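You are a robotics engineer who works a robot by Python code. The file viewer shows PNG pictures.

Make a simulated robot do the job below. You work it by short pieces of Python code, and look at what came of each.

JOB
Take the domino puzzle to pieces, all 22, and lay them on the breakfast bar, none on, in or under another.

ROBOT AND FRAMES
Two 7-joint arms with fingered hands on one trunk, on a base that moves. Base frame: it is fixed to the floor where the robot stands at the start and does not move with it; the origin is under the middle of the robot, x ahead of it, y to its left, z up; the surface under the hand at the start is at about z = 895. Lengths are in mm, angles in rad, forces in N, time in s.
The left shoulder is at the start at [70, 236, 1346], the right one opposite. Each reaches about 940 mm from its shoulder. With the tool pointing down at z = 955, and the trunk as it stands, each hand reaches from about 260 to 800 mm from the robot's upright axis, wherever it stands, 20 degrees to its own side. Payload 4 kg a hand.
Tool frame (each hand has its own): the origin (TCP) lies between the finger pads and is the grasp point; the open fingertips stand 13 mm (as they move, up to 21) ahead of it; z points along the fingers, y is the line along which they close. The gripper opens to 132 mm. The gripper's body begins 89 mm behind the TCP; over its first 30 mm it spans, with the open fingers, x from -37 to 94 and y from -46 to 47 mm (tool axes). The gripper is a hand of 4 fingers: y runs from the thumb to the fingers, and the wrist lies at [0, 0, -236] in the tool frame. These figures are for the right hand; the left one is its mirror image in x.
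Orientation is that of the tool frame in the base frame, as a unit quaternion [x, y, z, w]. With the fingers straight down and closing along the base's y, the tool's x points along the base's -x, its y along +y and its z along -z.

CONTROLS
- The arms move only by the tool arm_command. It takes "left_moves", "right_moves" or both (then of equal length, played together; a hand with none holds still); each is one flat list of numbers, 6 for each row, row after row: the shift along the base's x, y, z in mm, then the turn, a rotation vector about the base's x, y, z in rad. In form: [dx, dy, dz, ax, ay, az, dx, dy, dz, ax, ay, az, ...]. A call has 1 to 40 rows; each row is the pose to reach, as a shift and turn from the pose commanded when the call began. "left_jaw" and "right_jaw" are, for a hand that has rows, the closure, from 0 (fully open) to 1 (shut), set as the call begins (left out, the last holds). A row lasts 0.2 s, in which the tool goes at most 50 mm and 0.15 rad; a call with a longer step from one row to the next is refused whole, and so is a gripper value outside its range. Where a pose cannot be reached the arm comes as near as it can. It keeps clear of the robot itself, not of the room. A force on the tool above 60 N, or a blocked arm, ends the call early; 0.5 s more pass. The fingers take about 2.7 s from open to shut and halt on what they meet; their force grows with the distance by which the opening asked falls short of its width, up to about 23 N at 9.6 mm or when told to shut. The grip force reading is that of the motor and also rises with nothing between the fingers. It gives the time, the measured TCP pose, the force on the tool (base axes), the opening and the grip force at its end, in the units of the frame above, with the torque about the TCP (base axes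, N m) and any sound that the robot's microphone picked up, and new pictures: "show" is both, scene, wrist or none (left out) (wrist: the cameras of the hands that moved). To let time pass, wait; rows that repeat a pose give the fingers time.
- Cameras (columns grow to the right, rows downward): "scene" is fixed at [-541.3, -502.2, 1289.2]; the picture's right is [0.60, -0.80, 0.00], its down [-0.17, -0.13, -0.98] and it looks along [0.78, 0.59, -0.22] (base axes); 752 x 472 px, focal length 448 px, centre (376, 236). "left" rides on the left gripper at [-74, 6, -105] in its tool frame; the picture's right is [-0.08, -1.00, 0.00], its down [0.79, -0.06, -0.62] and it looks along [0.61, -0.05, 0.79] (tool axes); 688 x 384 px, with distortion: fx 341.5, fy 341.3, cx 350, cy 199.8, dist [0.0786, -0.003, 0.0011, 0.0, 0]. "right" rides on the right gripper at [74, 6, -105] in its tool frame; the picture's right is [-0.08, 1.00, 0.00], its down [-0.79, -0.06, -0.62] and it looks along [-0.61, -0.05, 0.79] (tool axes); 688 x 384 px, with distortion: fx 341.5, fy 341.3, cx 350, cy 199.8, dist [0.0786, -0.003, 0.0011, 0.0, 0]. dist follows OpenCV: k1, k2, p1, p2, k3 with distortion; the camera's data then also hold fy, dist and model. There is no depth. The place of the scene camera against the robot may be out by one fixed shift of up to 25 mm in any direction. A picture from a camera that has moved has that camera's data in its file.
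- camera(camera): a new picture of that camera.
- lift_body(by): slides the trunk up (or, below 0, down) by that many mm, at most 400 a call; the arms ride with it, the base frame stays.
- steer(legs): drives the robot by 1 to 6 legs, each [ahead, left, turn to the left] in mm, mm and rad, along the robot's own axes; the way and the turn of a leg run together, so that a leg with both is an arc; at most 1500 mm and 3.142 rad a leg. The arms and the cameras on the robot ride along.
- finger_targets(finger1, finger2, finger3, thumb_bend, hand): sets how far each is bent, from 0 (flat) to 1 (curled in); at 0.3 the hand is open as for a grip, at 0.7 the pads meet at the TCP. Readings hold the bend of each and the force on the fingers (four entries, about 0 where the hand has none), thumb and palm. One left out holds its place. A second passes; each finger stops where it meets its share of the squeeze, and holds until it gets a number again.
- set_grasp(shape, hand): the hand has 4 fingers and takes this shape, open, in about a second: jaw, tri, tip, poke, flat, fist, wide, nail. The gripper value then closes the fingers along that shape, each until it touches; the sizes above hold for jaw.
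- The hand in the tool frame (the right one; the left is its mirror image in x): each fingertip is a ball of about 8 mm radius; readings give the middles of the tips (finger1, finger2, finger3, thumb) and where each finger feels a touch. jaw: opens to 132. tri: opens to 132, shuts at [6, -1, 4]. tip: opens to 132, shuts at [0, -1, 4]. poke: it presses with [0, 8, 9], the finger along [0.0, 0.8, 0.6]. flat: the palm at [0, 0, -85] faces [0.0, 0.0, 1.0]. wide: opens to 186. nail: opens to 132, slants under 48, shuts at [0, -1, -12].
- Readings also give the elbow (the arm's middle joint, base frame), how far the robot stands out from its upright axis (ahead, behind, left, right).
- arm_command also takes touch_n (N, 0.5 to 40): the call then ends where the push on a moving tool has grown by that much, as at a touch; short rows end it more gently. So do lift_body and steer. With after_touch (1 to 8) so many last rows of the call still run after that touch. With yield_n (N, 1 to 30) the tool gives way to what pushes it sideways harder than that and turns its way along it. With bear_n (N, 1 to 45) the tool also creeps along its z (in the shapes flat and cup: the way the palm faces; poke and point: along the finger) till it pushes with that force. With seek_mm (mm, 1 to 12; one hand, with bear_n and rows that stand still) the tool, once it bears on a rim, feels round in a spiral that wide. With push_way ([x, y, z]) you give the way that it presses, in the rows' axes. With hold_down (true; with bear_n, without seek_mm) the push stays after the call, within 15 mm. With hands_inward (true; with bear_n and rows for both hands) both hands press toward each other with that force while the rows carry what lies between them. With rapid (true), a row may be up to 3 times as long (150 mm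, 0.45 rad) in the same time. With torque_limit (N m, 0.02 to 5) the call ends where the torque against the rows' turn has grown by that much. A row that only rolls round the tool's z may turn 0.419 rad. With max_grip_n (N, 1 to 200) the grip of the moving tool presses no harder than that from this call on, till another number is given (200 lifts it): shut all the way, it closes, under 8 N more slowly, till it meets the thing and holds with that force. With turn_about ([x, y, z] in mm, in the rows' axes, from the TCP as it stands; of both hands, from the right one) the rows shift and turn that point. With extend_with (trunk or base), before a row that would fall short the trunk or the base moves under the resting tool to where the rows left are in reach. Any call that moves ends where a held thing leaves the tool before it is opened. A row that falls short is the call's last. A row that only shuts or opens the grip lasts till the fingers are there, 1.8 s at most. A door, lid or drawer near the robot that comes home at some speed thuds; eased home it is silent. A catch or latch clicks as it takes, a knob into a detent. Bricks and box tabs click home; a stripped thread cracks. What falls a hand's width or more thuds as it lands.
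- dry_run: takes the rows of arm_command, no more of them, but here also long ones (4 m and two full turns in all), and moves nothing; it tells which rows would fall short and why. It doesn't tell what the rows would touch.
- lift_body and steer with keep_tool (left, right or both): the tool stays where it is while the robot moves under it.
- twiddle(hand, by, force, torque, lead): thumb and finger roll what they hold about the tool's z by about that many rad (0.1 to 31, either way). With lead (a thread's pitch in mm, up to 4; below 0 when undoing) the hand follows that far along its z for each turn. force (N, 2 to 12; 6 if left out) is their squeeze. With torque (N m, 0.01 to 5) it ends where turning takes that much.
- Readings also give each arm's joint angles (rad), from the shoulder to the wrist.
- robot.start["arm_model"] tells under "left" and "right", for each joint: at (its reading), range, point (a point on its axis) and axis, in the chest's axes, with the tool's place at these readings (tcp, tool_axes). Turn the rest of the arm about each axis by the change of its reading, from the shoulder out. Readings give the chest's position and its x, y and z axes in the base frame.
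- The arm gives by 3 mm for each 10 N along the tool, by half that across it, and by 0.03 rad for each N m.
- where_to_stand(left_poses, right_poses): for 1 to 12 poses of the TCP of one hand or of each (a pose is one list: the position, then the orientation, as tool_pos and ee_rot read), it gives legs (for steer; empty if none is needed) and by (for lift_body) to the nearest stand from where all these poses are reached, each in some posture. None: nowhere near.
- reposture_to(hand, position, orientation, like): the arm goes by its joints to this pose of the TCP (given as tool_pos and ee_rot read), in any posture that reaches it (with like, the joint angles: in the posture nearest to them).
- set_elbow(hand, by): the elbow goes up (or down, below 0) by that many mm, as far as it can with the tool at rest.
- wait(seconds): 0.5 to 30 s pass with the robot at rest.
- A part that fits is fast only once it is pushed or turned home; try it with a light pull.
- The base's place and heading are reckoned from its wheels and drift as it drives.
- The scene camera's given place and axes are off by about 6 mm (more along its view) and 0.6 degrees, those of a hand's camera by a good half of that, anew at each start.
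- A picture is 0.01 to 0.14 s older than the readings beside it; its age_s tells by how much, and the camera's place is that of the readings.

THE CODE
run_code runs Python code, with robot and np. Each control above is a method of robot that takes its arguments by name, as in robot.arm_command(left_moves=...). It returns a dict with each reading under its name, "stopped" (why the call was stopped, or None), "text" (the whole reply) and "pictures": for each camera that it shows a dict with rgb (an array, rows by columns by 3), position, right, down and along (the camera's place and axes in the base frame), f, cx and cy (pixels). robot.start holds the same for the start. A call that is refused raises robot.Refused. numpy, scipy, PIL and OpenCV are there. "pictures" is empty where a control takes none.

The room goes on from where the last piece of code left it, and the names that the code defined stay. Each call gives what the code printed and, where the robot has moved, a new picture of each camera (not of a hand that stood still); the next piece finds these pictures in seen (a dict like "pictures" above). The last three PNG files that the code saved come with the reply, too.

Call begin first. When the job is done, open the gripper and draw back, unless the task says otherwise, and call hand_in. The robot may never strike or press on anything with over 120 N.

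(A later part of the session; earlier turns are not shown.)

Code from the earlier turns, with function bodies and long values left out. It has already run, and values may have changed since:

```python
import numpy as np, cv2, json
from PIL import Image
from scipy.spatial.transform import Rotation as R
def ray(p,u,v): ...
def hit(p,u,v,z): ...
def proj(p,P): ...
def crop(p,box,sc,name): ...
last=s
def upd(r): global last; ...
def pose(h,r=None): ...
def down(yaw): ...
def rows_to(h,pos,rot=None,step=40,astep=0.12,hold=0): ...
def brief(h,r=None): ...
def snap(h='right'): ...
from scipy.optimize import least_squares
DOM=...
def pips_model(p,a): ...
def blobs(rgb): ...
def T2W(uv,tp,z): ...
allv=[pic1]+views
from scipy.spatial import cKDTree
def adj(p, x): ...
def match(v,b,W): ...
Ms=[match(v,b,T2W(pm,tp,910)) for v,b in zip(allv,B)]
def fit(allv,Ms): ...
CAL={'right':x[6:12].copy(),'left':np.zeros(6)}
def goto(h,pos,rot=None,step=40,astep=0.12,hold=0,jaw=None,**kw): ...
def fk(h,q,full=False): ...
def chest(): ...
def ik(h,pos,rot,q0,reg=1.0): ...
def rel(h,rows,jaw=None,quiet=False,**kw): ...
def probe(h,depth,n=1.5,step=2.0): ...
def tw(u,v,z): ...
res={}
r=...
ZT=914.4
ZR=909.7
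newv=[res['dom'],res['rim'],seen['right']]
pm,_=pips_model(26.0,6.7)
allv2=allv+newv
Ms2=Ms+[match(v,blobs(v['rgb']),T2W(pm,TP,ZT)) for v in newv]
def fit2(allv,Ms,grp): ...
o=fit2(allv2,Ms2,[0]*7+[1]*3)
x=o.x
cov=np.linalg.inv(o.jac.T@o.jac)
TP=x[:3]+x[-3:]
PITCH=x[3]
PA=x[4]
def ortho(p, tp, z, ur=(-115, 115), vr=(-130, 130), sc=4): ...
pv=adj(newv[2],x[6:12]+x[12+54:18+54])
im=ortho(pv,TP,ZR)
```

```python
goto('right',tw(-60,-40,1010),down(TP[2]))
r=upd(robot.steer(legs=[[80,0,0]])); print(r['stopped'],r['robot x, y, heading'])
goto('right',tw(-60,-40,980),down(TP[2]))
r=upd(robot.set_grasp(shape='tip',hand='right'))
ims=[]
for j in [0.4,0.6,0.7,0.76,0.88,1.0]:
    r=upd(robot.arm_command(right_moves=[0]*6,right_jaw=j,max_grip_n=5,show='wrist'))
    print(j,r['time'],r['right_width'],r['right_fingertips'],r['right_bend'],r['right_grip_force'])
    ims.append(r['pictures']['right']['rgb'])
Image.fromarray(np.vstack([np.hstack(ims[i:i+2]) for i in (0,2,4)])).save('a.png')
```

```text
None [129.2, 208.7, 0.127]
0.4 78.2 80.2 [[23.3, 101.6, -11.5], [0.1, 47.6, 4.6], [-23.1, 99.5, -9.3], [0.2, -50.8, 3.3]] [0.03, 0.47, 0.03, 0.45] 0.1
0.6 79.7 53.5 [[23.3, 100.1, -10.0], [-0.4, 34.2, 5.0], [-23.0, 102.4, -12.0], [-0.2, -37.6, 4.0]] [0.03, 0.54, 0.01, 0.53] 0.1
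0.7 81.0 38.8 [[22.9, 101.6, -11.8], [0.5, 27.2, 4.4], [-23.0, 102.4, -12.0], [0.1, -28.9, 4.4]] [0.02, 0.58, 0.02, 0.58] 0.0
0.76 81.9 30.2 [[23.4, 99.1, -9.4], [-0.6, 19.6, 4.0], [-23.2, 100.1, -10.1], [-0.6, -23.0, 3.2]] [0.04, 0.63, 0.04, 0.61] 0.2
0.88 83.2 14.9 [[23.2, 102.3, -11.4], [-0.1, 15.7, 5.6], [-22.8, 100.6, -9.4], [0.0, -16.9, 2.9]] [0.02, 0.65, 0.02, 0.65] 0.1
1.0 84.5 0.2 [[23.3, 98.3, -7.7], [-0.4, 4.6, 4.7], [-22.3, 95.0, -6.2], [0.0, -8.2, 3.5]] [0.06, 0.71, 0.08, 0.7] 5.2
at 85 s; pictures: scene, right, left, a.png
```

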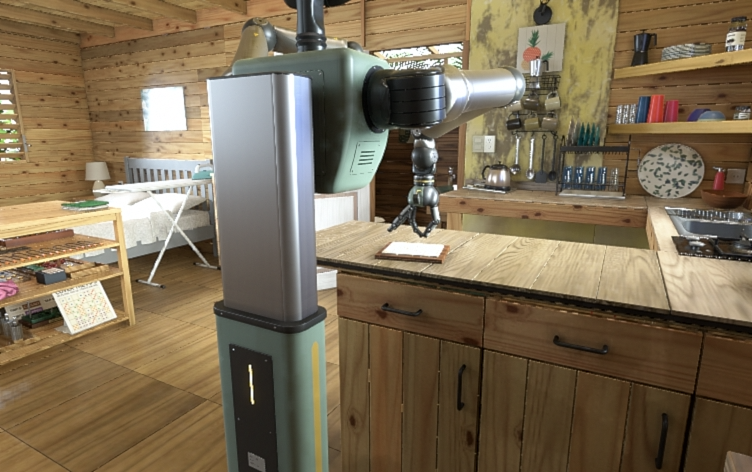

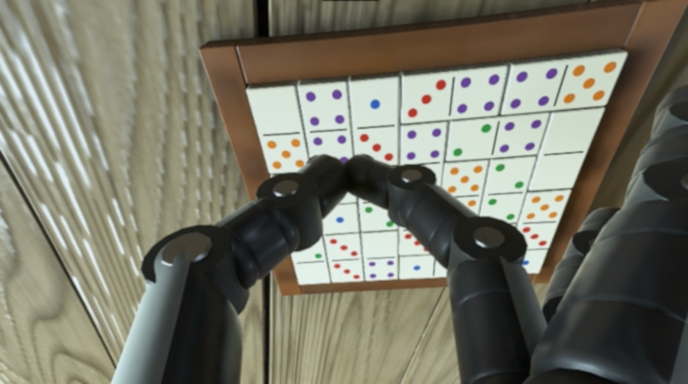

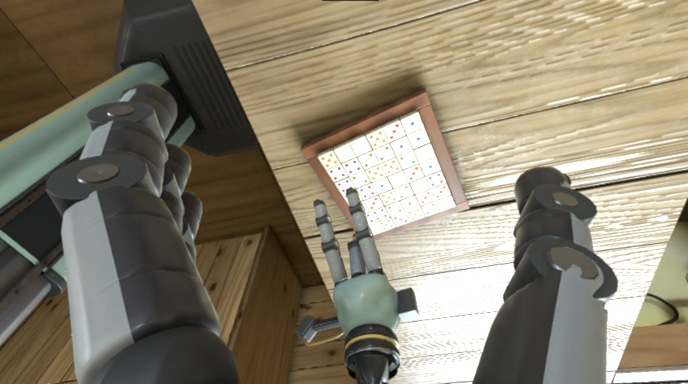

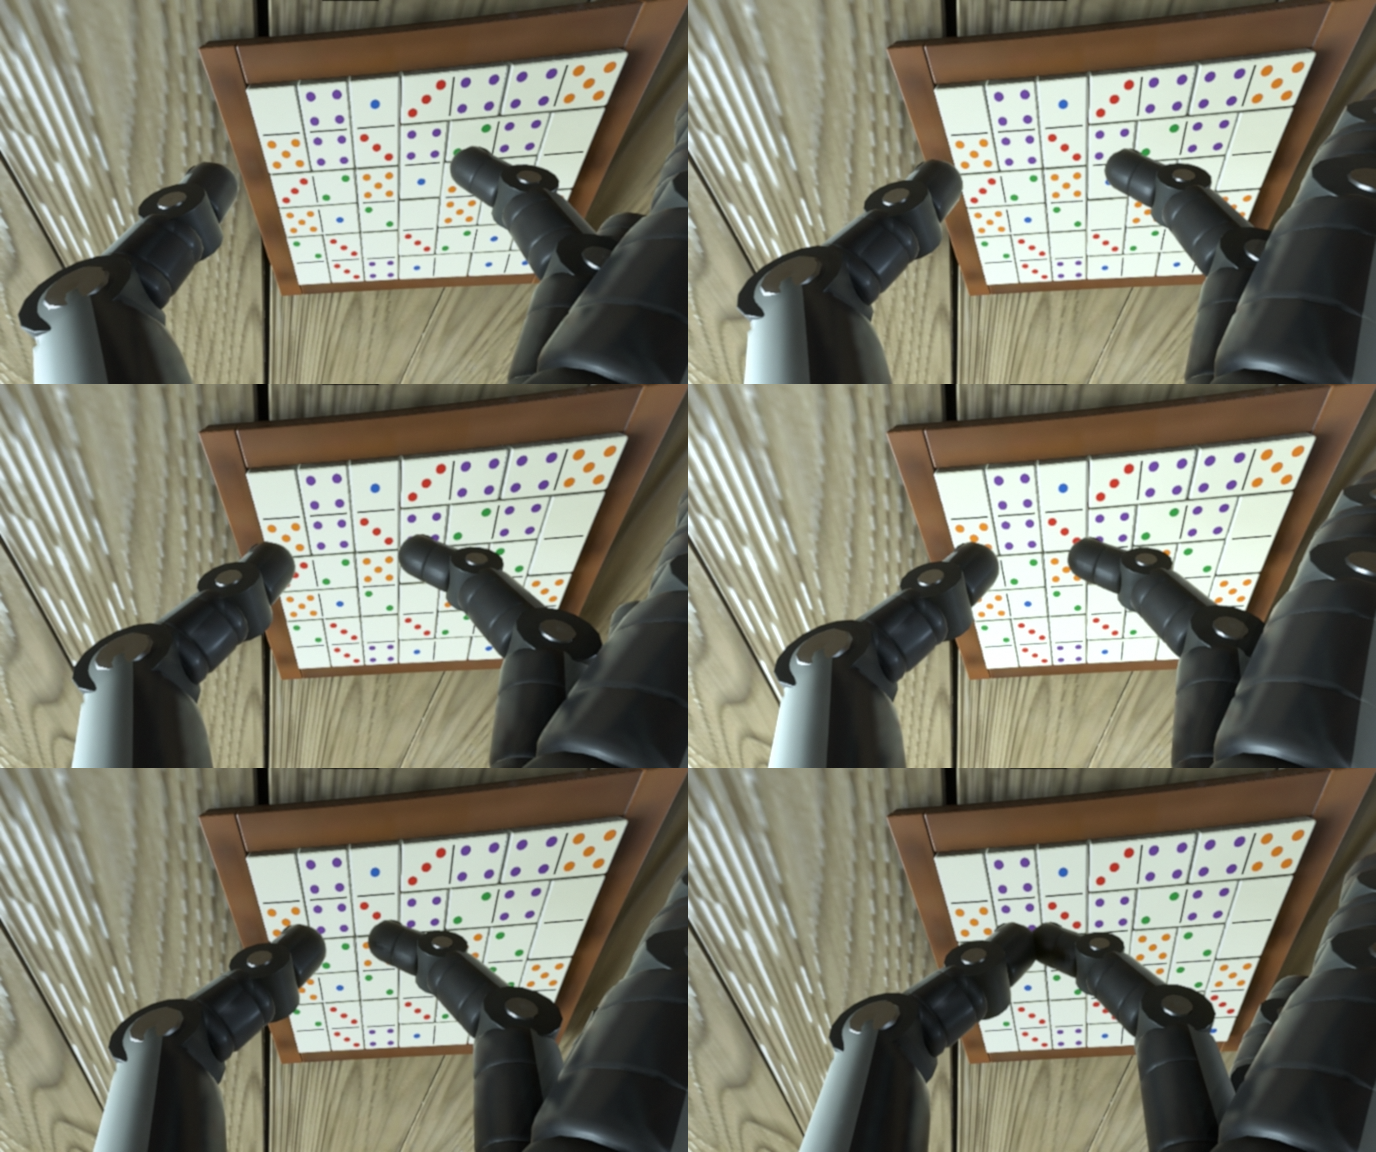

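```python
def cal(p,h='right'): return adj(p,CAL[h])
def look(h='right'):
    r=robot.camera(camera=h); return cal(r['pictures'][h],h)
ALL=set(DOM)
def loc_tray(p,keep=None,tp=None,win=12):
    tp=np.array(TP if tp is None else tp)
    pm,ids=pips_model(PITCH,PA); sel=[i for i,(k,n) in enumerate(ids) if keep is None or k in keep]; pm=pm[sel]
    b=blobs(p['rgb']); W=np.array([hit(p,q[0],q[1],ZT)[:2] for q in b])
    best=None
    for dy in np.arange(-0.06,0.061,0.02):
        T=cKDTree(T2W(pm,tp+[0,0,dy],0)[:,:2])
        for du in np.arange(-win,win+.1,2):
            for dv in np.arange(-win,win+.1,2):
                d,i=T.query(W-[du,dv]); sc=np.minimum(d,3).sum()
                if best is None or sc<best[0]: best=(sc,tp+[du,dv,dy])
    t=best[1]
    for it in range(4):
        d,i=cKDTree(T2W(pm,t,0)[:,:2]).query(W); m=d<3
        t=least_squares(lambda t:(proj(p,T2W(pm[i[m]],t,ZT))-b[m,:2]).ravel(),t,loss='soft_l1').x
    d,i=cKDTree(T2W(pm,t,0)[:,:2]).query(W); m=d<3
    return t,m.sum(),np.sqrt((d[m]**2).mean())
def tipsW(h='right',r=None):
    r=r or last; P,Rt=pose(h,r); return P+Rt.apply(np.array(r[h+'_fingertips']))
def draw_tips(p,h='right',sc=1,im=None):
    im=cv2.resize(p['rgb'],None,fx=sc,fy=sc,interpolation=cv2.INTER_CUBIC) if im is None else im
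    for T in tipsW(h)[[1,3]]:
        d=T-p['position']; d/=np.linalg.norm(d); a=np.cross(d,[0.3,0.2,1]); a/=np.linalg.norm(a); b=np.cross(d,a)
        for q in proj(p,[T+8*(np.cos(t)*a+np.sin(t)*b) for t in np.linspace(0,6.28,30)]):
            cv2.circle(im,(int((q[0]+.5)*sc),int((q[1]+.5)*sc)),1,(255,0,0),-1)
    return im
r=rel('right',[[0,0,0]]*2,jaw=0.55)
p=look(); print(loc_tray(p)); print(TP); print(last['right_fingertips'],last['right_width'])
im=draw_tips(p,sc=3); Image.fromarray(im[300:750,500:1600]).save('a.png')
```

```text
(array([674.295, 267.205,   0.366]), np.int64(83), np.float64(0.3408553572573638))
[673.654 265.367   0.365]
[[23.4, 102.2, -11.8], [0.4, 37.0, 4.9], [-22.9, 102.9, -13.3], [0.6, -38.9, 2.1]] 58.7
at 86 s; pictures: scene, right, a.png
```

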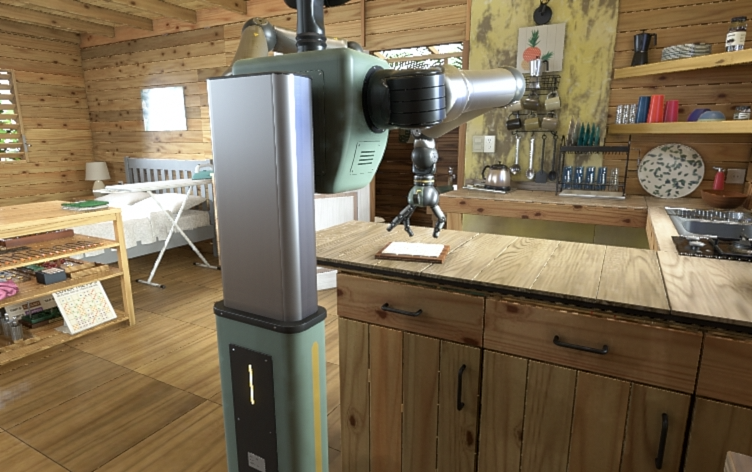

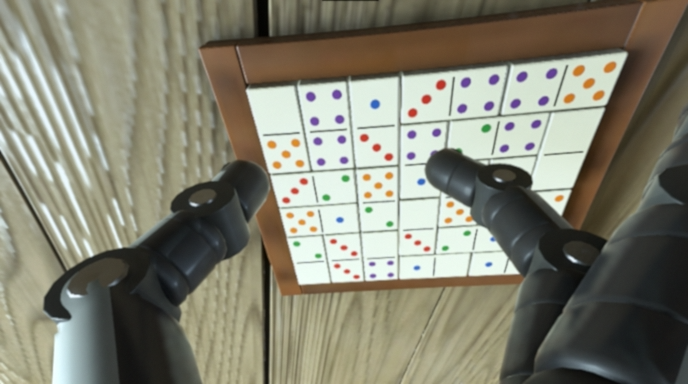

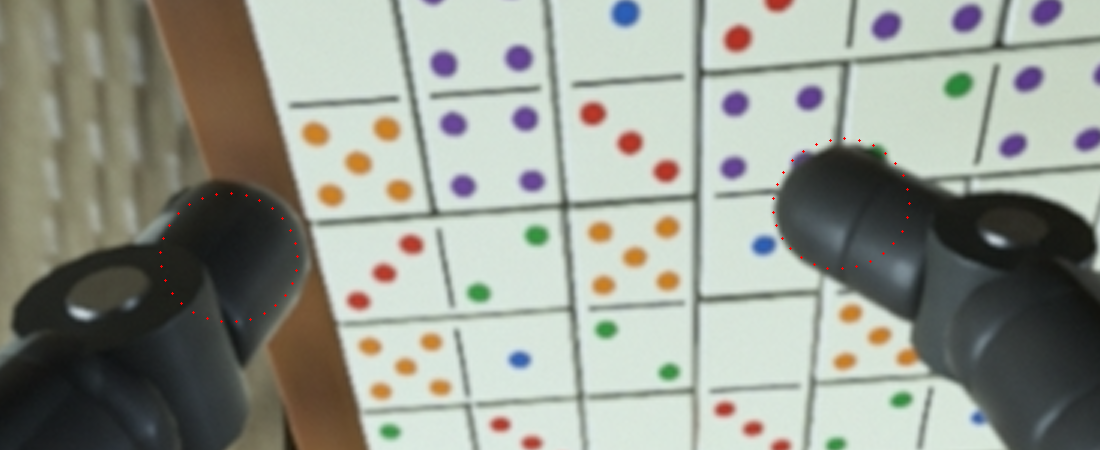

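```python
TP=loc_tray(p)[0]
r=upd(robot.wait(seconds=1)); p0=pose('right')[0]; print(p0)
c=p0.copy()
for d in [[0,-60,0],[0,0,-30],[20,0,0],[0,5,0],[0,2,0],[0,0,2],[0,0,28],[-20,53,0]]:
    n=int(max(1,np.ceil(np.linalg.norm(d)/30)))
    rel('right',[np.array(d)*(i+1)/n for i in range(n)]); c=c+d; e0=pose('right')[0]-c; t0=last['time']
    upd(robot.wait(seconds=0.5)); e1=pose('right')[0]-c
    upd(robot.wait(seconds=1)); e2=pose('right')[0]-c
    print(d,t0,e0,e1,e2)
```

```text
[631.4 208.  979.7]
[0, -60, 0] 87.9 [-1.5 -2.2  2.3] [-1.2 -2.5  2.6] [-1.1 -2.2  2.5]
[0, 0, -30] 90.6 [-1.7 -3.7  1.8] [-2.  -3.6  2. ] [-1.9 -3.6  1.9]
[20, 0, 0] 92.9 [-1.4 -2.8  1.7] [-1.  -2.7  1.9] [-1.3 -2.7  2. ]
[0, 5, 0] 95.1 [-0.6 -1.6  3.9] [-0.8 -1.1  4.1] [-0.8 -1.2  4.1]
[0, 2, 0] 97.3 [-0.4 -1.5  1. ] [-0.4 -1.4  0.9] [-0.4 -1.5  0.9]
[0, 0, 2] 99.3 [-0.3 -1.2  1.9] [-0.1 -1.2  1.9] [-0.2 -1.2  1.9]
[0, 0, 28] 101.6 [-1.7 -0.7  1.8] [-2.1 -0.9  2. ] [-1.8 -0.9  1.8]
[-20, 53, 0] 104.1 [ 0.5 -1.2  2.7] [ 0.5 -0.9  2.6] [ 0.6 -1.2  2.6]
at 106 s; pictures: scene
```

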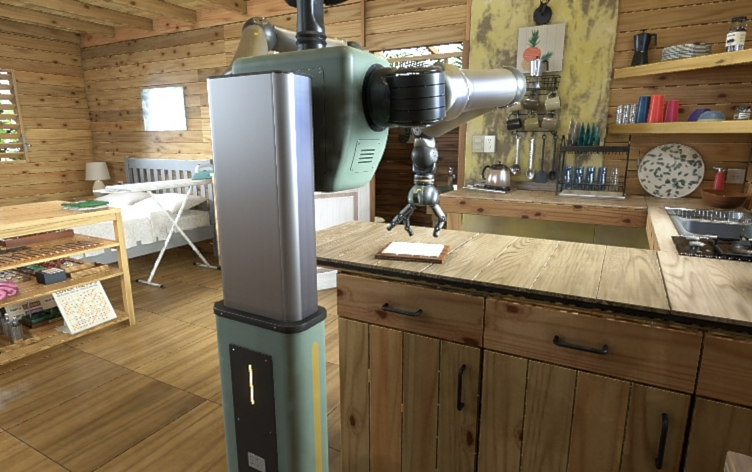

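```python
c=np.zeros(3); out=[]
for d in [[0,-20,0],[0,0,-15],[10,0,0],[0,5,0],[0,2,0],[0,0,2],[0,0,13],[-10,13,0],[-10,0,0],[10,0,0]]:
    rel('right',[d,d]); c=c+d
    p=look(); i,b,_=match(p,blobs(p['rgb']),T2W(pips_model(PITCH,PA)[0],TP,ZT))
    W=T2W(pips_model(PITCH,PA)[0],TP,ZT)[i]
    xx=least_squares(lambda x:(proj(adj(p,x),W)-b).ravel(),np.zeros(6),loss='soft_l1').x
    q=adj(p,xx); M=np.stack([p['right'],p['down'],p['along']],1); M2=np.stack([q['right'],q['down'],q['along']],1)
    tcp=q['position']+M2@M.T@(pose('right')[0]-p['position'])
    out.append(np.r_[pose('right')[0]-c,tcp-c,xx[3:]*1000])
out=np.array(out); print(out-out.mean(0)); print(out.mean(0)); print(out.std(0))
```

```text
[[-1.3   -1.69   0.13  -3.252 -3.093 -0.34   0.711 -0.269  0.136]
 [-1.    -0.79   0.63  -0.713 -0.004  0.843 -0.048  0.134 -0.83 ]
 [ 0.6   -1.89   0.13   0.41  -2.185  0.154  1.534  0.419 -0.703]
 [-0.7   -0.19   0.93   0.004  0.641  1.125  0.419 -1.032 -0.58 ]
 [-0.2   -0.09   0.03   0.126 -1.023  0.521  0.926  0.501 -0.045]
 [ 1.5    0.71   0.53   0.655  0.787  0.645 -1.023 -0.811  1.043]
 [-0.8   -0.39   0.23  -0.621 -1.138 -0.572  1.337 -0.971 -0.521]
 [ 0.4    1.21  -0.97   1.131  1.418 -1.347 -0.651 -0.199 -0.901]
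 [ 1.3    2.01  -1.27   1.273  2.858 -1.041 -2.657  0.774  1.019]
 [ 0.2    1.11  -0.37   0.987  1.74   0.013 -0.547  1.453  1.381]]
[631.1   207.29  980.27  630.056 208.027 980.599   1.06    0.377   0.498]
[0.914 1.204 0.657 1.263 1.758 0.777 1.205 0.77  0.816]
at 113 s; pictures: scene
```

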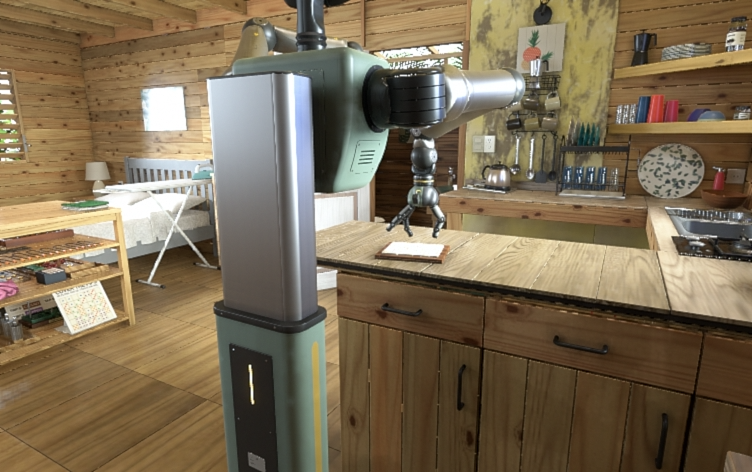

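```python
EST={}
def sync(h): EST[h]=list(pose(h))
sync('right'); sync('left')
def msgs(r): return [l for l in r['text'].split('\n') if ':' not in l or not l.startswith(('time','left_','right_','trunk','robot x','stands','chest','left joints','right joints'))]
def rel(h,rows,jaw=None,quiet=False,**kw):
    rows=np.atleast_2d(np.array(rows,float))
    if rows.shape[1]==3: rows=np.c_[rows,np.zeros((len(rows),3))]
    kw[h+'_moves']=[float(a) for a in rows.ravel()]
    if jaw is not None: kw[h+'_jaw']=float(jaw)
    r=upd(robot.arm_command(**kw))
    ex=msgs(r); r['extra']=ex
    if ex and not quiet: print(ex)
    P,Q=pose(h)
    e=EST[h][0]+rows[-1,:3]; q=R.from_rotvec(rows[-1,3:])*EST[h][1]
    if r['stopped'] or 'bear_n' in kw or np.linalg.norm(P-e)>6: sync(h)
    else: EST[h]=[e+0.4*(P-e),R.from_rotvec(0.4*(Q*q.inv()).as_rotvec())*q]
    return r
def goto(h,pos,rot=None,step=40,astep=0.12,hold=0,jaw=None,**kw):
    p0,r0=EST[h]
    d=np.array(pos,float)-p0
    a=np.zeros(3) if rot is None else (rot*r0.inv()).as_rotvec()
    n=int(max(1,np.ceil(np.linalg.norm(d)/step),np.ceil(np.linalg.norm(a)/astep)))
    rows=[np.r_[d*i/n,a*i/n] for i in range(1,n+1)]
    return rel(h,rows+[rows[-1]]*hold,jaw=jaw,**kw)
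def w2t(P,tp=None):
    tp=TP if tp is None else tp
    P=np.atleast_2d(P); c,s_=np.cos(tp[2]),np.sin(tp[2]); d=P[:,:2]-tp[:2]
    return np.c_[c*d[:,0]+s_*d[:,1],-s_*d[:,0]+c*d[:,1],P[:,2]].squeeze()
def UV(): return np.array([np.cos(TP[2]),np.sin(TP[2]),0]),np.array([-np.sin(TP[2]),np.cos(TP[2]),0])
U,V=UV(); Z=np.array([0,0,1.])
rotA=R.from_rotvec(U*np.radians(10))*down(TP[2])
print(rotA.apply([0,1,0]))
TH=np.array([0,-39,3.2])
goto('right',tw(-51.1,-103,950)-rotA.apply(TH),rotA)
goto('right',tw(-51.1,-103,ZR+9+5)-rotA.apply(TH),rotA,step=10,hold=1)
print(w2t(tipsW()))
r=rel('right',[[0,0,-0.8*(i+1)] for i in range(12)],touch_n=1.5)
brief('right'); print(w2t(tipsW())); print(r.get('right_touch'))
p=look(); print(loc_tray(p))
crop(p,(120,60,420,260),4,'a.png')
```

```text
[-0.353  0.92   0.174]
[[ -74.395   34.183  964.756]
 [ -51.266  -27.089  937.012]
 [ -27.995   34.32   964.962]
 [ -51.354 -102.319  926.563]]
["stopped in row 7 (right hand): the force on the tool changed by as much as was asked; the commanded pose now lies on the row's line, as far along as the tool got"]
right t 118.0 pos [651.2, 187.7, 931.4] q [-0.182, 0.979, 0.086, -0.015] F [0.2, 0.2, -0.5] w 58.8 g 0.3 ff [0.0, 0.0, 0.1, 0.0, 0.3, 0.0]
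[[ -73.61    32.597  960.756]
 [ -50.482  -28.675  933.012]
 [ -27.211   32.734  960.962]
 [ -50.57  -103.905  922.563]]
None
(array([675.593, 265.408,   0.367]), np.int64(70), np.float64(0.4211469205984595))
at 118 s; pictures: scene, right, a.png
```

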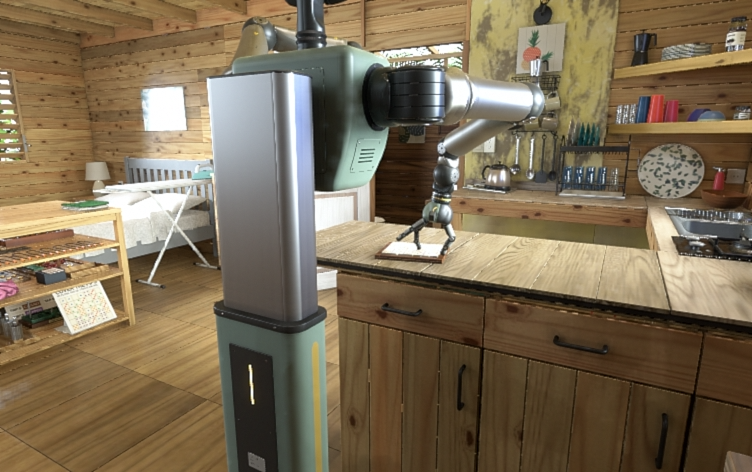

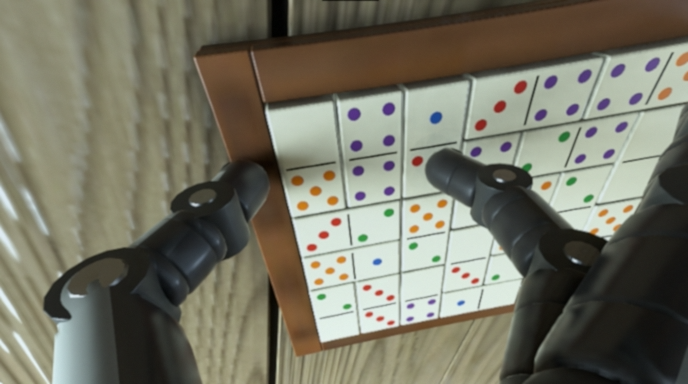

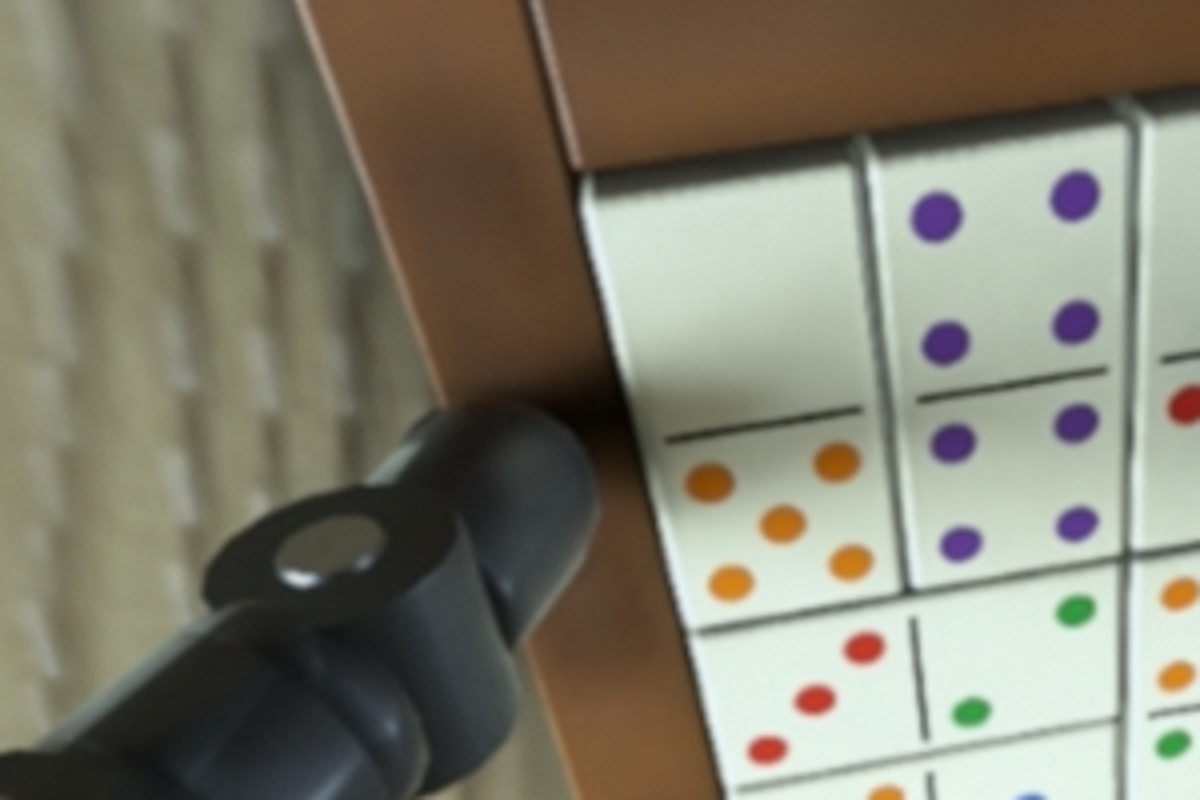

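```python
def st(h='right'):
    r=last; T=w2t(tipsW(h))
    print('t',r['time'],'f2',T[1],'th',T[3],'ff',r[h+'_finger forces'],'Fm',r.get(h+'_mean force'),'touch',r.get(h+'_touch'),'tip',r[h+'_fingertips'][1],r[h+'_fingertips'][3])
for i in range(4):
    r=rel('right',[[0,0,-1]]*3); st()
    if r['right_finger forces'][4]>1.5: break
p=look(); print(loc_tray(p))
crop(p,(120,60,420,260),4,'a.png')
```

```text
t 118.8 f2 [-50.39  -29.023 932.732] th [ -50.507 -104.275  922.444] ff [0.0, 0.0, 0.0, 0.0, 1.7, 0.0] Fm [-0.24, 0.17, 2.14] touch [None, None, None, [1.3, -43.5, 13.5]] tip [0.4, 37.0, 4.9] [0.6, -38.9, 2.1]
(array([675.611, 265.388,   0.367]), np.int64(69), np.float64(0.45738943888713934))
at 119 s; pictures: scene, a.png
```

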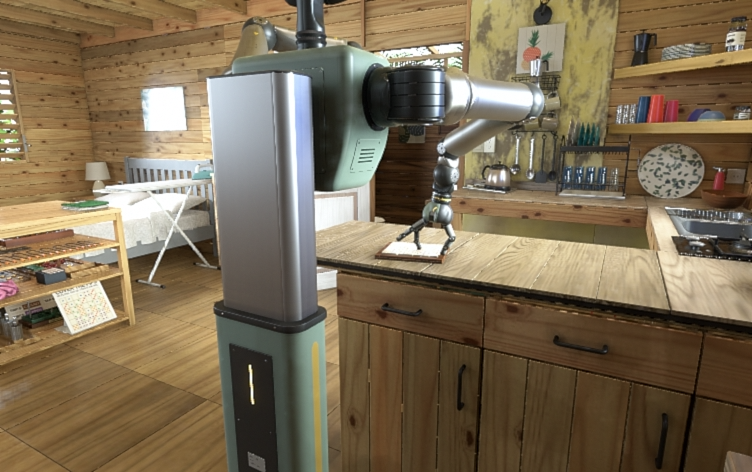

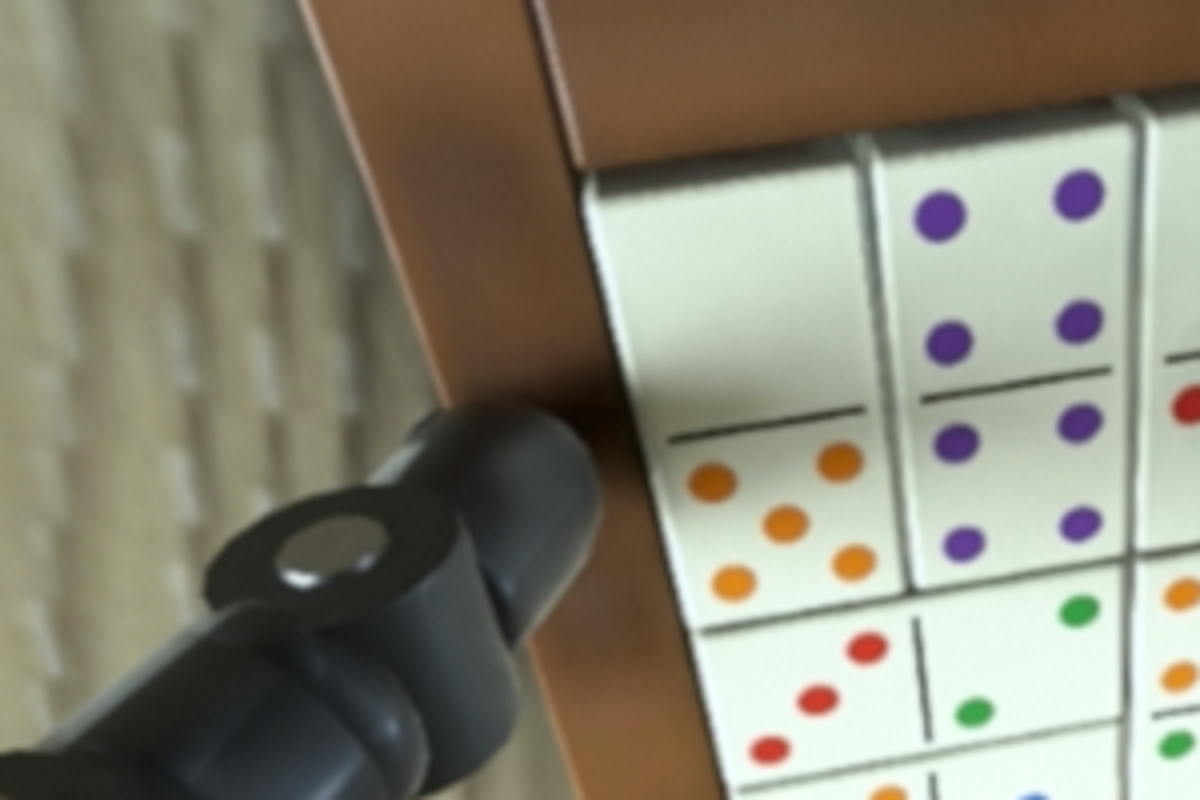

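```python
rel('right',[[0,0,15],[0,0,40]])
goto('right',tw(-51,-120,975),down(TP[2]))
r=upd(robot.set_grasp(shape='poke',hand='right')); print(r['right_fingertips'],r['right_bend'])
p=look(); crop(p,(0,0,688,384),2,'a.png')
r=robot.camera(camera='scene'); crop(r['pictures']['scene'],(380,160,490,270),8,'b.png')
```

```text
[[22.8, 9.5, -31.8], [-0.2, 9.5, -29.3], [-23.4, 8.7, -30.5], [-0.2, 2.0, 4.9]] [0.81, 0.8, 0.8, 0.85]
at 122 s; pictures: scene, right, a.png, b.png
```

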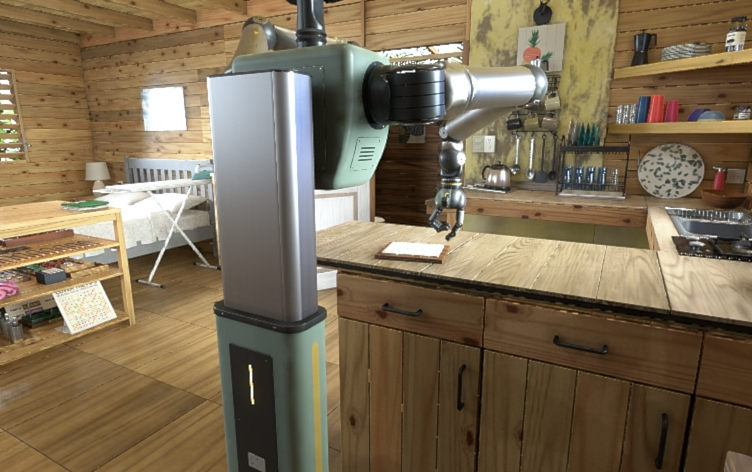

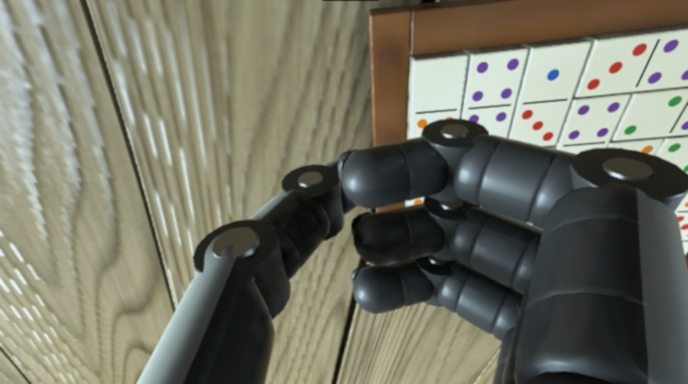

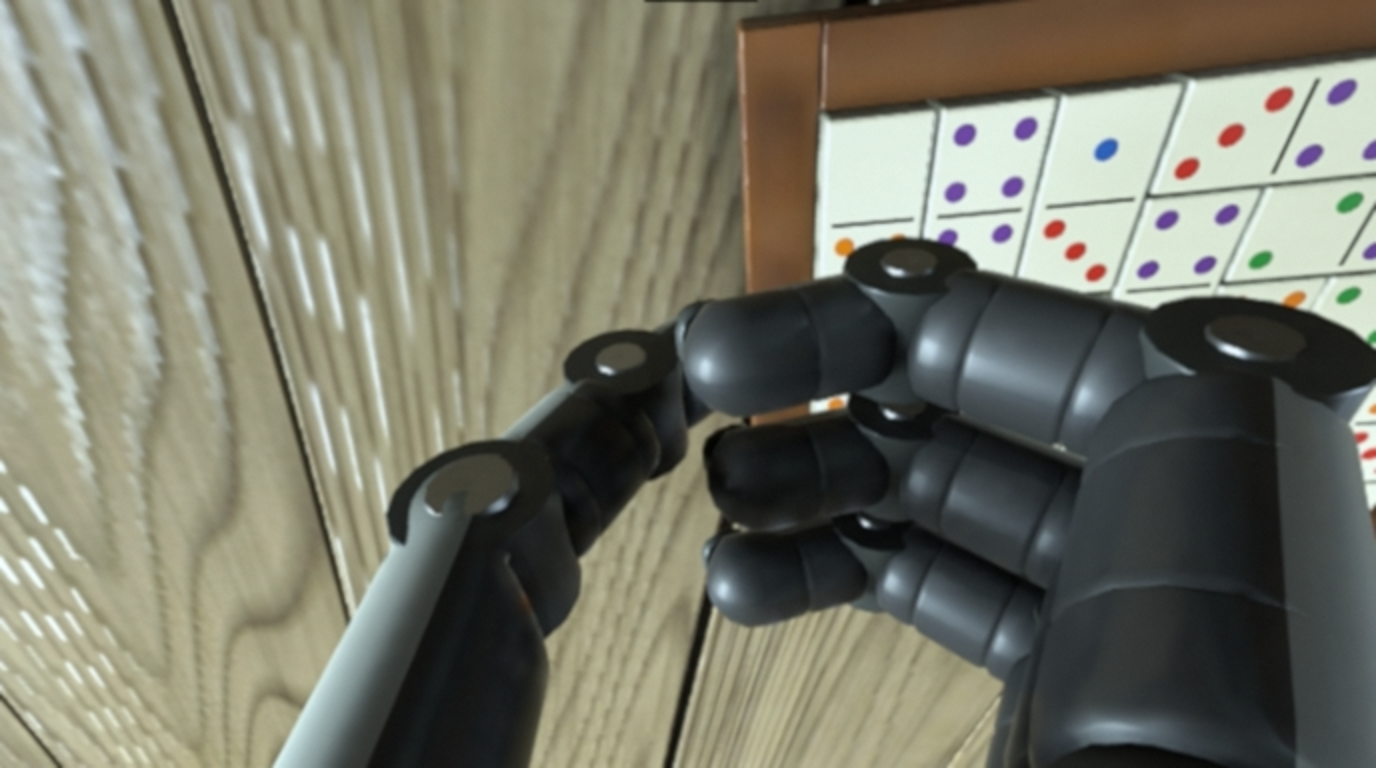

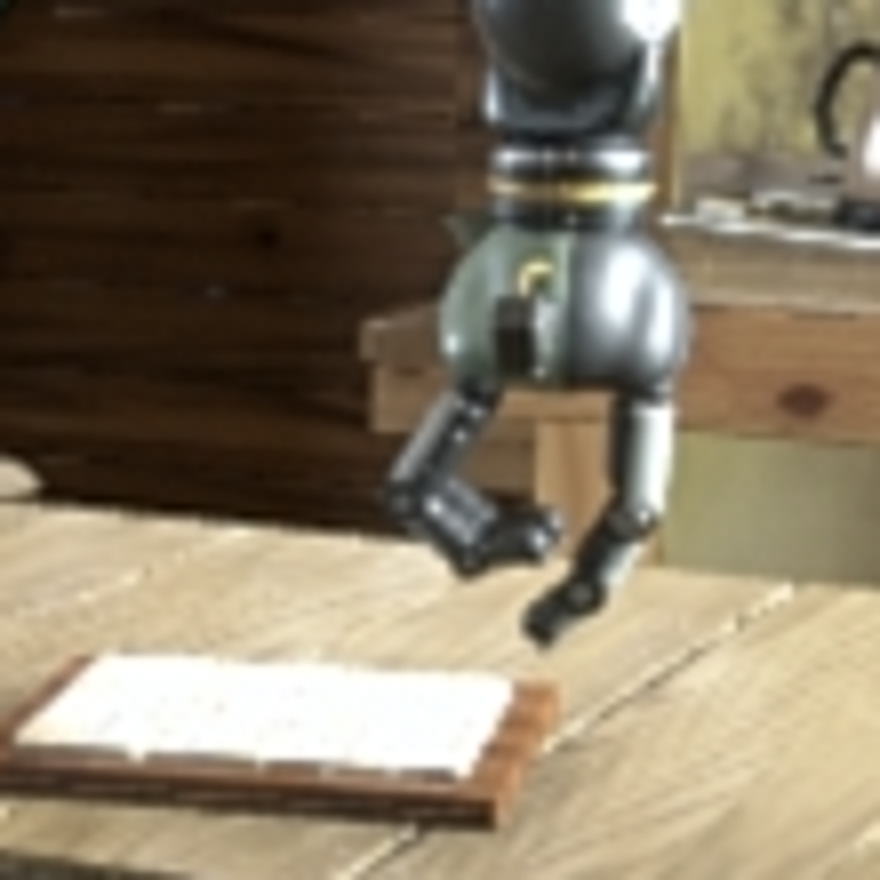

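```python
upd(robot.set_grasp(shape='jaw',hand='right'))
ims=[]
for tg in [(0.3,0.3,0.3,0.3),(0.2,0.85,0.85,0.2),(0.1,0.85,0.85,0.1),(0.0,0.85,0.85,0.0)]:
    r=upd(robot.finger_targets(finger1=tg[0],finger2=tg[1],finger3=tg[2],thumb_bend=tg[3],hand='right'))
    print(tg,r['right_fingertips'],r['right_bend'])
    ims.append(look()['rgb'])
Image.fromarray(np.vstack([np.hstack(ims[i:i+2]) for i in (0,2)])).save('a.png')
```

```text
(0.3, 0.3, 0.3, 0.3) [[22.4, 74.0, 4.7], [-0.3, 73.7, 5.0], [-23.2, 74.1, 4.4], [-0.2, -77.1, 2.5]] [0.3, 0.3, 0.3, 0.28]
(0.2, 0.85, 0.85, 0.2) [[22.3, 83.4, 1.1], [0.5, 62.5, 9.4], [-23.1, 63.2, 8.8], [0.2, -87.4, -2.1]] [0.21, 0.36, 0.36, 0.22]
(0.1, 0.85, 0.85, 0.1) [[23.5, 92.8, -4.2], [-0.5, 50.0, 11.8], [-22.4, 49.6, 11.9], [0.1, -92.8, -5.0]] [0.12, 0.43, 0.43, 0.23]
(0.0, 0.85, 0.85, 0.0) [[22.7, 102.2, -10.9], [-0.9, 34.0, 12.4], [-23.1, 35.8, 11.8], [-0.2, -95.2, -8.3]] [0.01, 0.52, 0.52, 0.3]
at 128 s; pictures: scene, right, a.png
```

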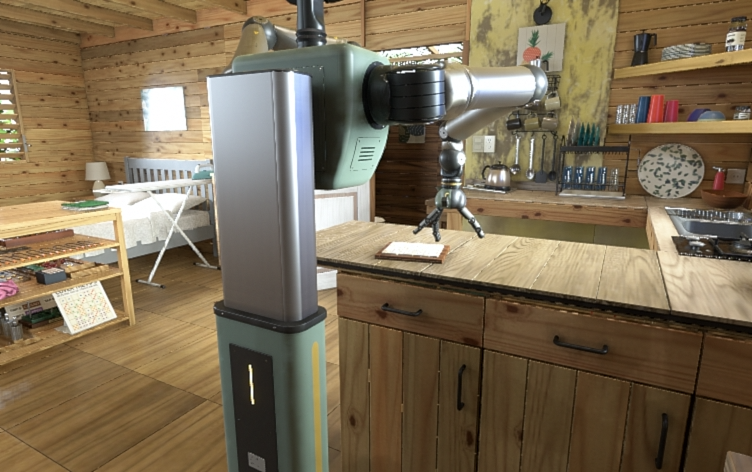

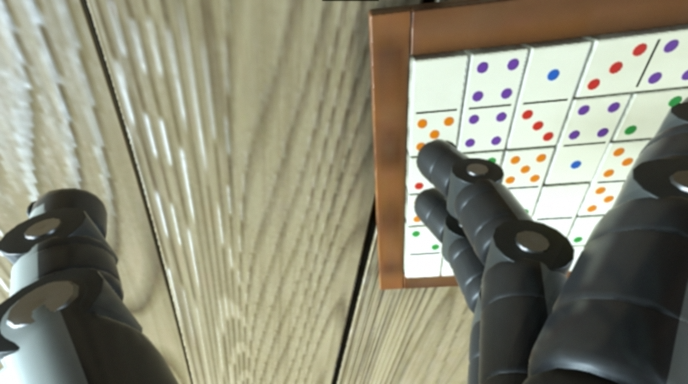

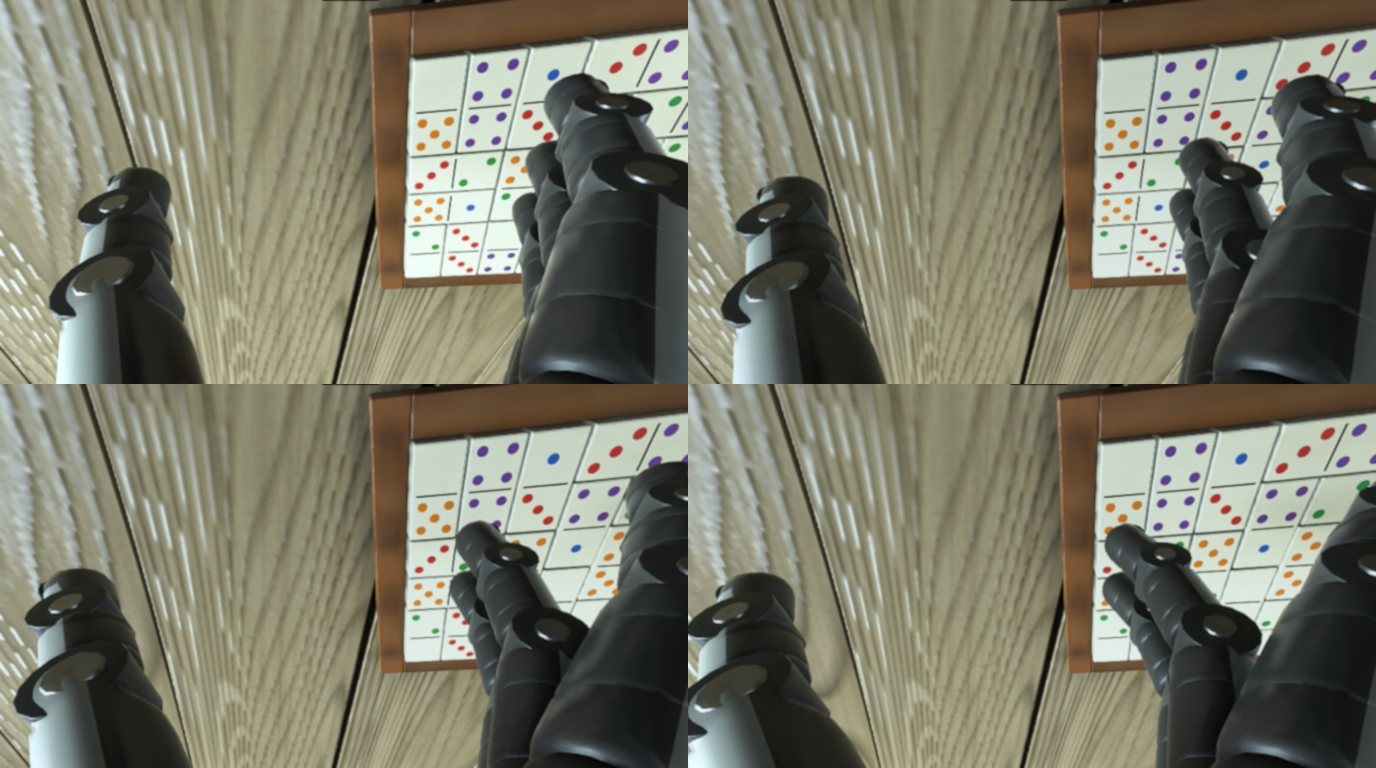

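```python
for i in range(7):
    r=upd(robot.finger_targets(finger1=0,finger2=0,finger3=0,thumb_bend=0.15,hand='right'))
    if max(r['right_bend'][:3])<0.05: break
print(i,r['right_fingertips'],r['right_bend'])
TH=np.array(r['right_fingertips'][3]); TH[0]=0
sync('right')
rotA=R.from_rotvec(U*np.radians(2))*down(TP[2])
TP=(loc_tray(look())[0]+TP+np.array([675.6,265.4,0.367]))/3; print(TP); U,V=UV()
goto('right',tw(-51.1,-101,950)-rotA.apply(TH),rotA)
goto('right',tw(-51.1,-101,ZR+9+7)-rotA.apply(TH),rotA,step=10,hold=1)
print(w2t(tipsW()))
r=rel('right',[[0,0,-0.8*(i+1)] for i in range(14)],touch_n=1.5); st()
r=rel('right',[[0,0,-0.7]]*3); st()
p=look(); print(loc_tray(p))
crop(p,(0,80,300,280),4,'a.png')
```

```text
4 [[23.0, 103.0, -12.5], [-0.2, 102.3, -11.1], [-23.0, 102.2, -10.7], [0.3, -88.7, -4.4]] [0.0, 0.01, 0.01, 0.13]
[674.81  266.731   0.367]
[[ -72.376   88.55   941.327]
 [ -49.486   86.365  939.755]
 [ -25.486   86.534  939.747]
 [ -49.965 -102.856  927.496]]
["stopped in row 12 (right hand): the force on the tool changed by as much as was asked; the commanded pose now lies on the row's line, as far along as the tool got"]
t 139.3 f2 [-48.87   87.789 930.823] th [ -49.336 -101.483  919.377] ff [0.0, 0.0, 0.0, 0.0, 0.9, 0.0] Fm None touch [None, None, None, [0.1, -88.0, 5.3]] tip [0.1, 100.8, -11.1] [0.3, -88.7, -4.4]
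t 141.1 f2 [-49.69   88.106 930.62 ] th [ -49.783 -101.616  917.789] ff [0.0, 0.0, 0.1, 0.0, 1.7, 0.0] Fm [0.11, -0.1, 1.4] touch [None, None, None, [0.1, -89.9, 4.0]] tip [0.1, 100.8, -11.1] [0.3, -89.2, -3.4]
(array([675.137, 265.991,   0.366]), np.int64(92), np.float64(0.32865159849028047))
at 141 s; pictures: scene, right, a.png
```

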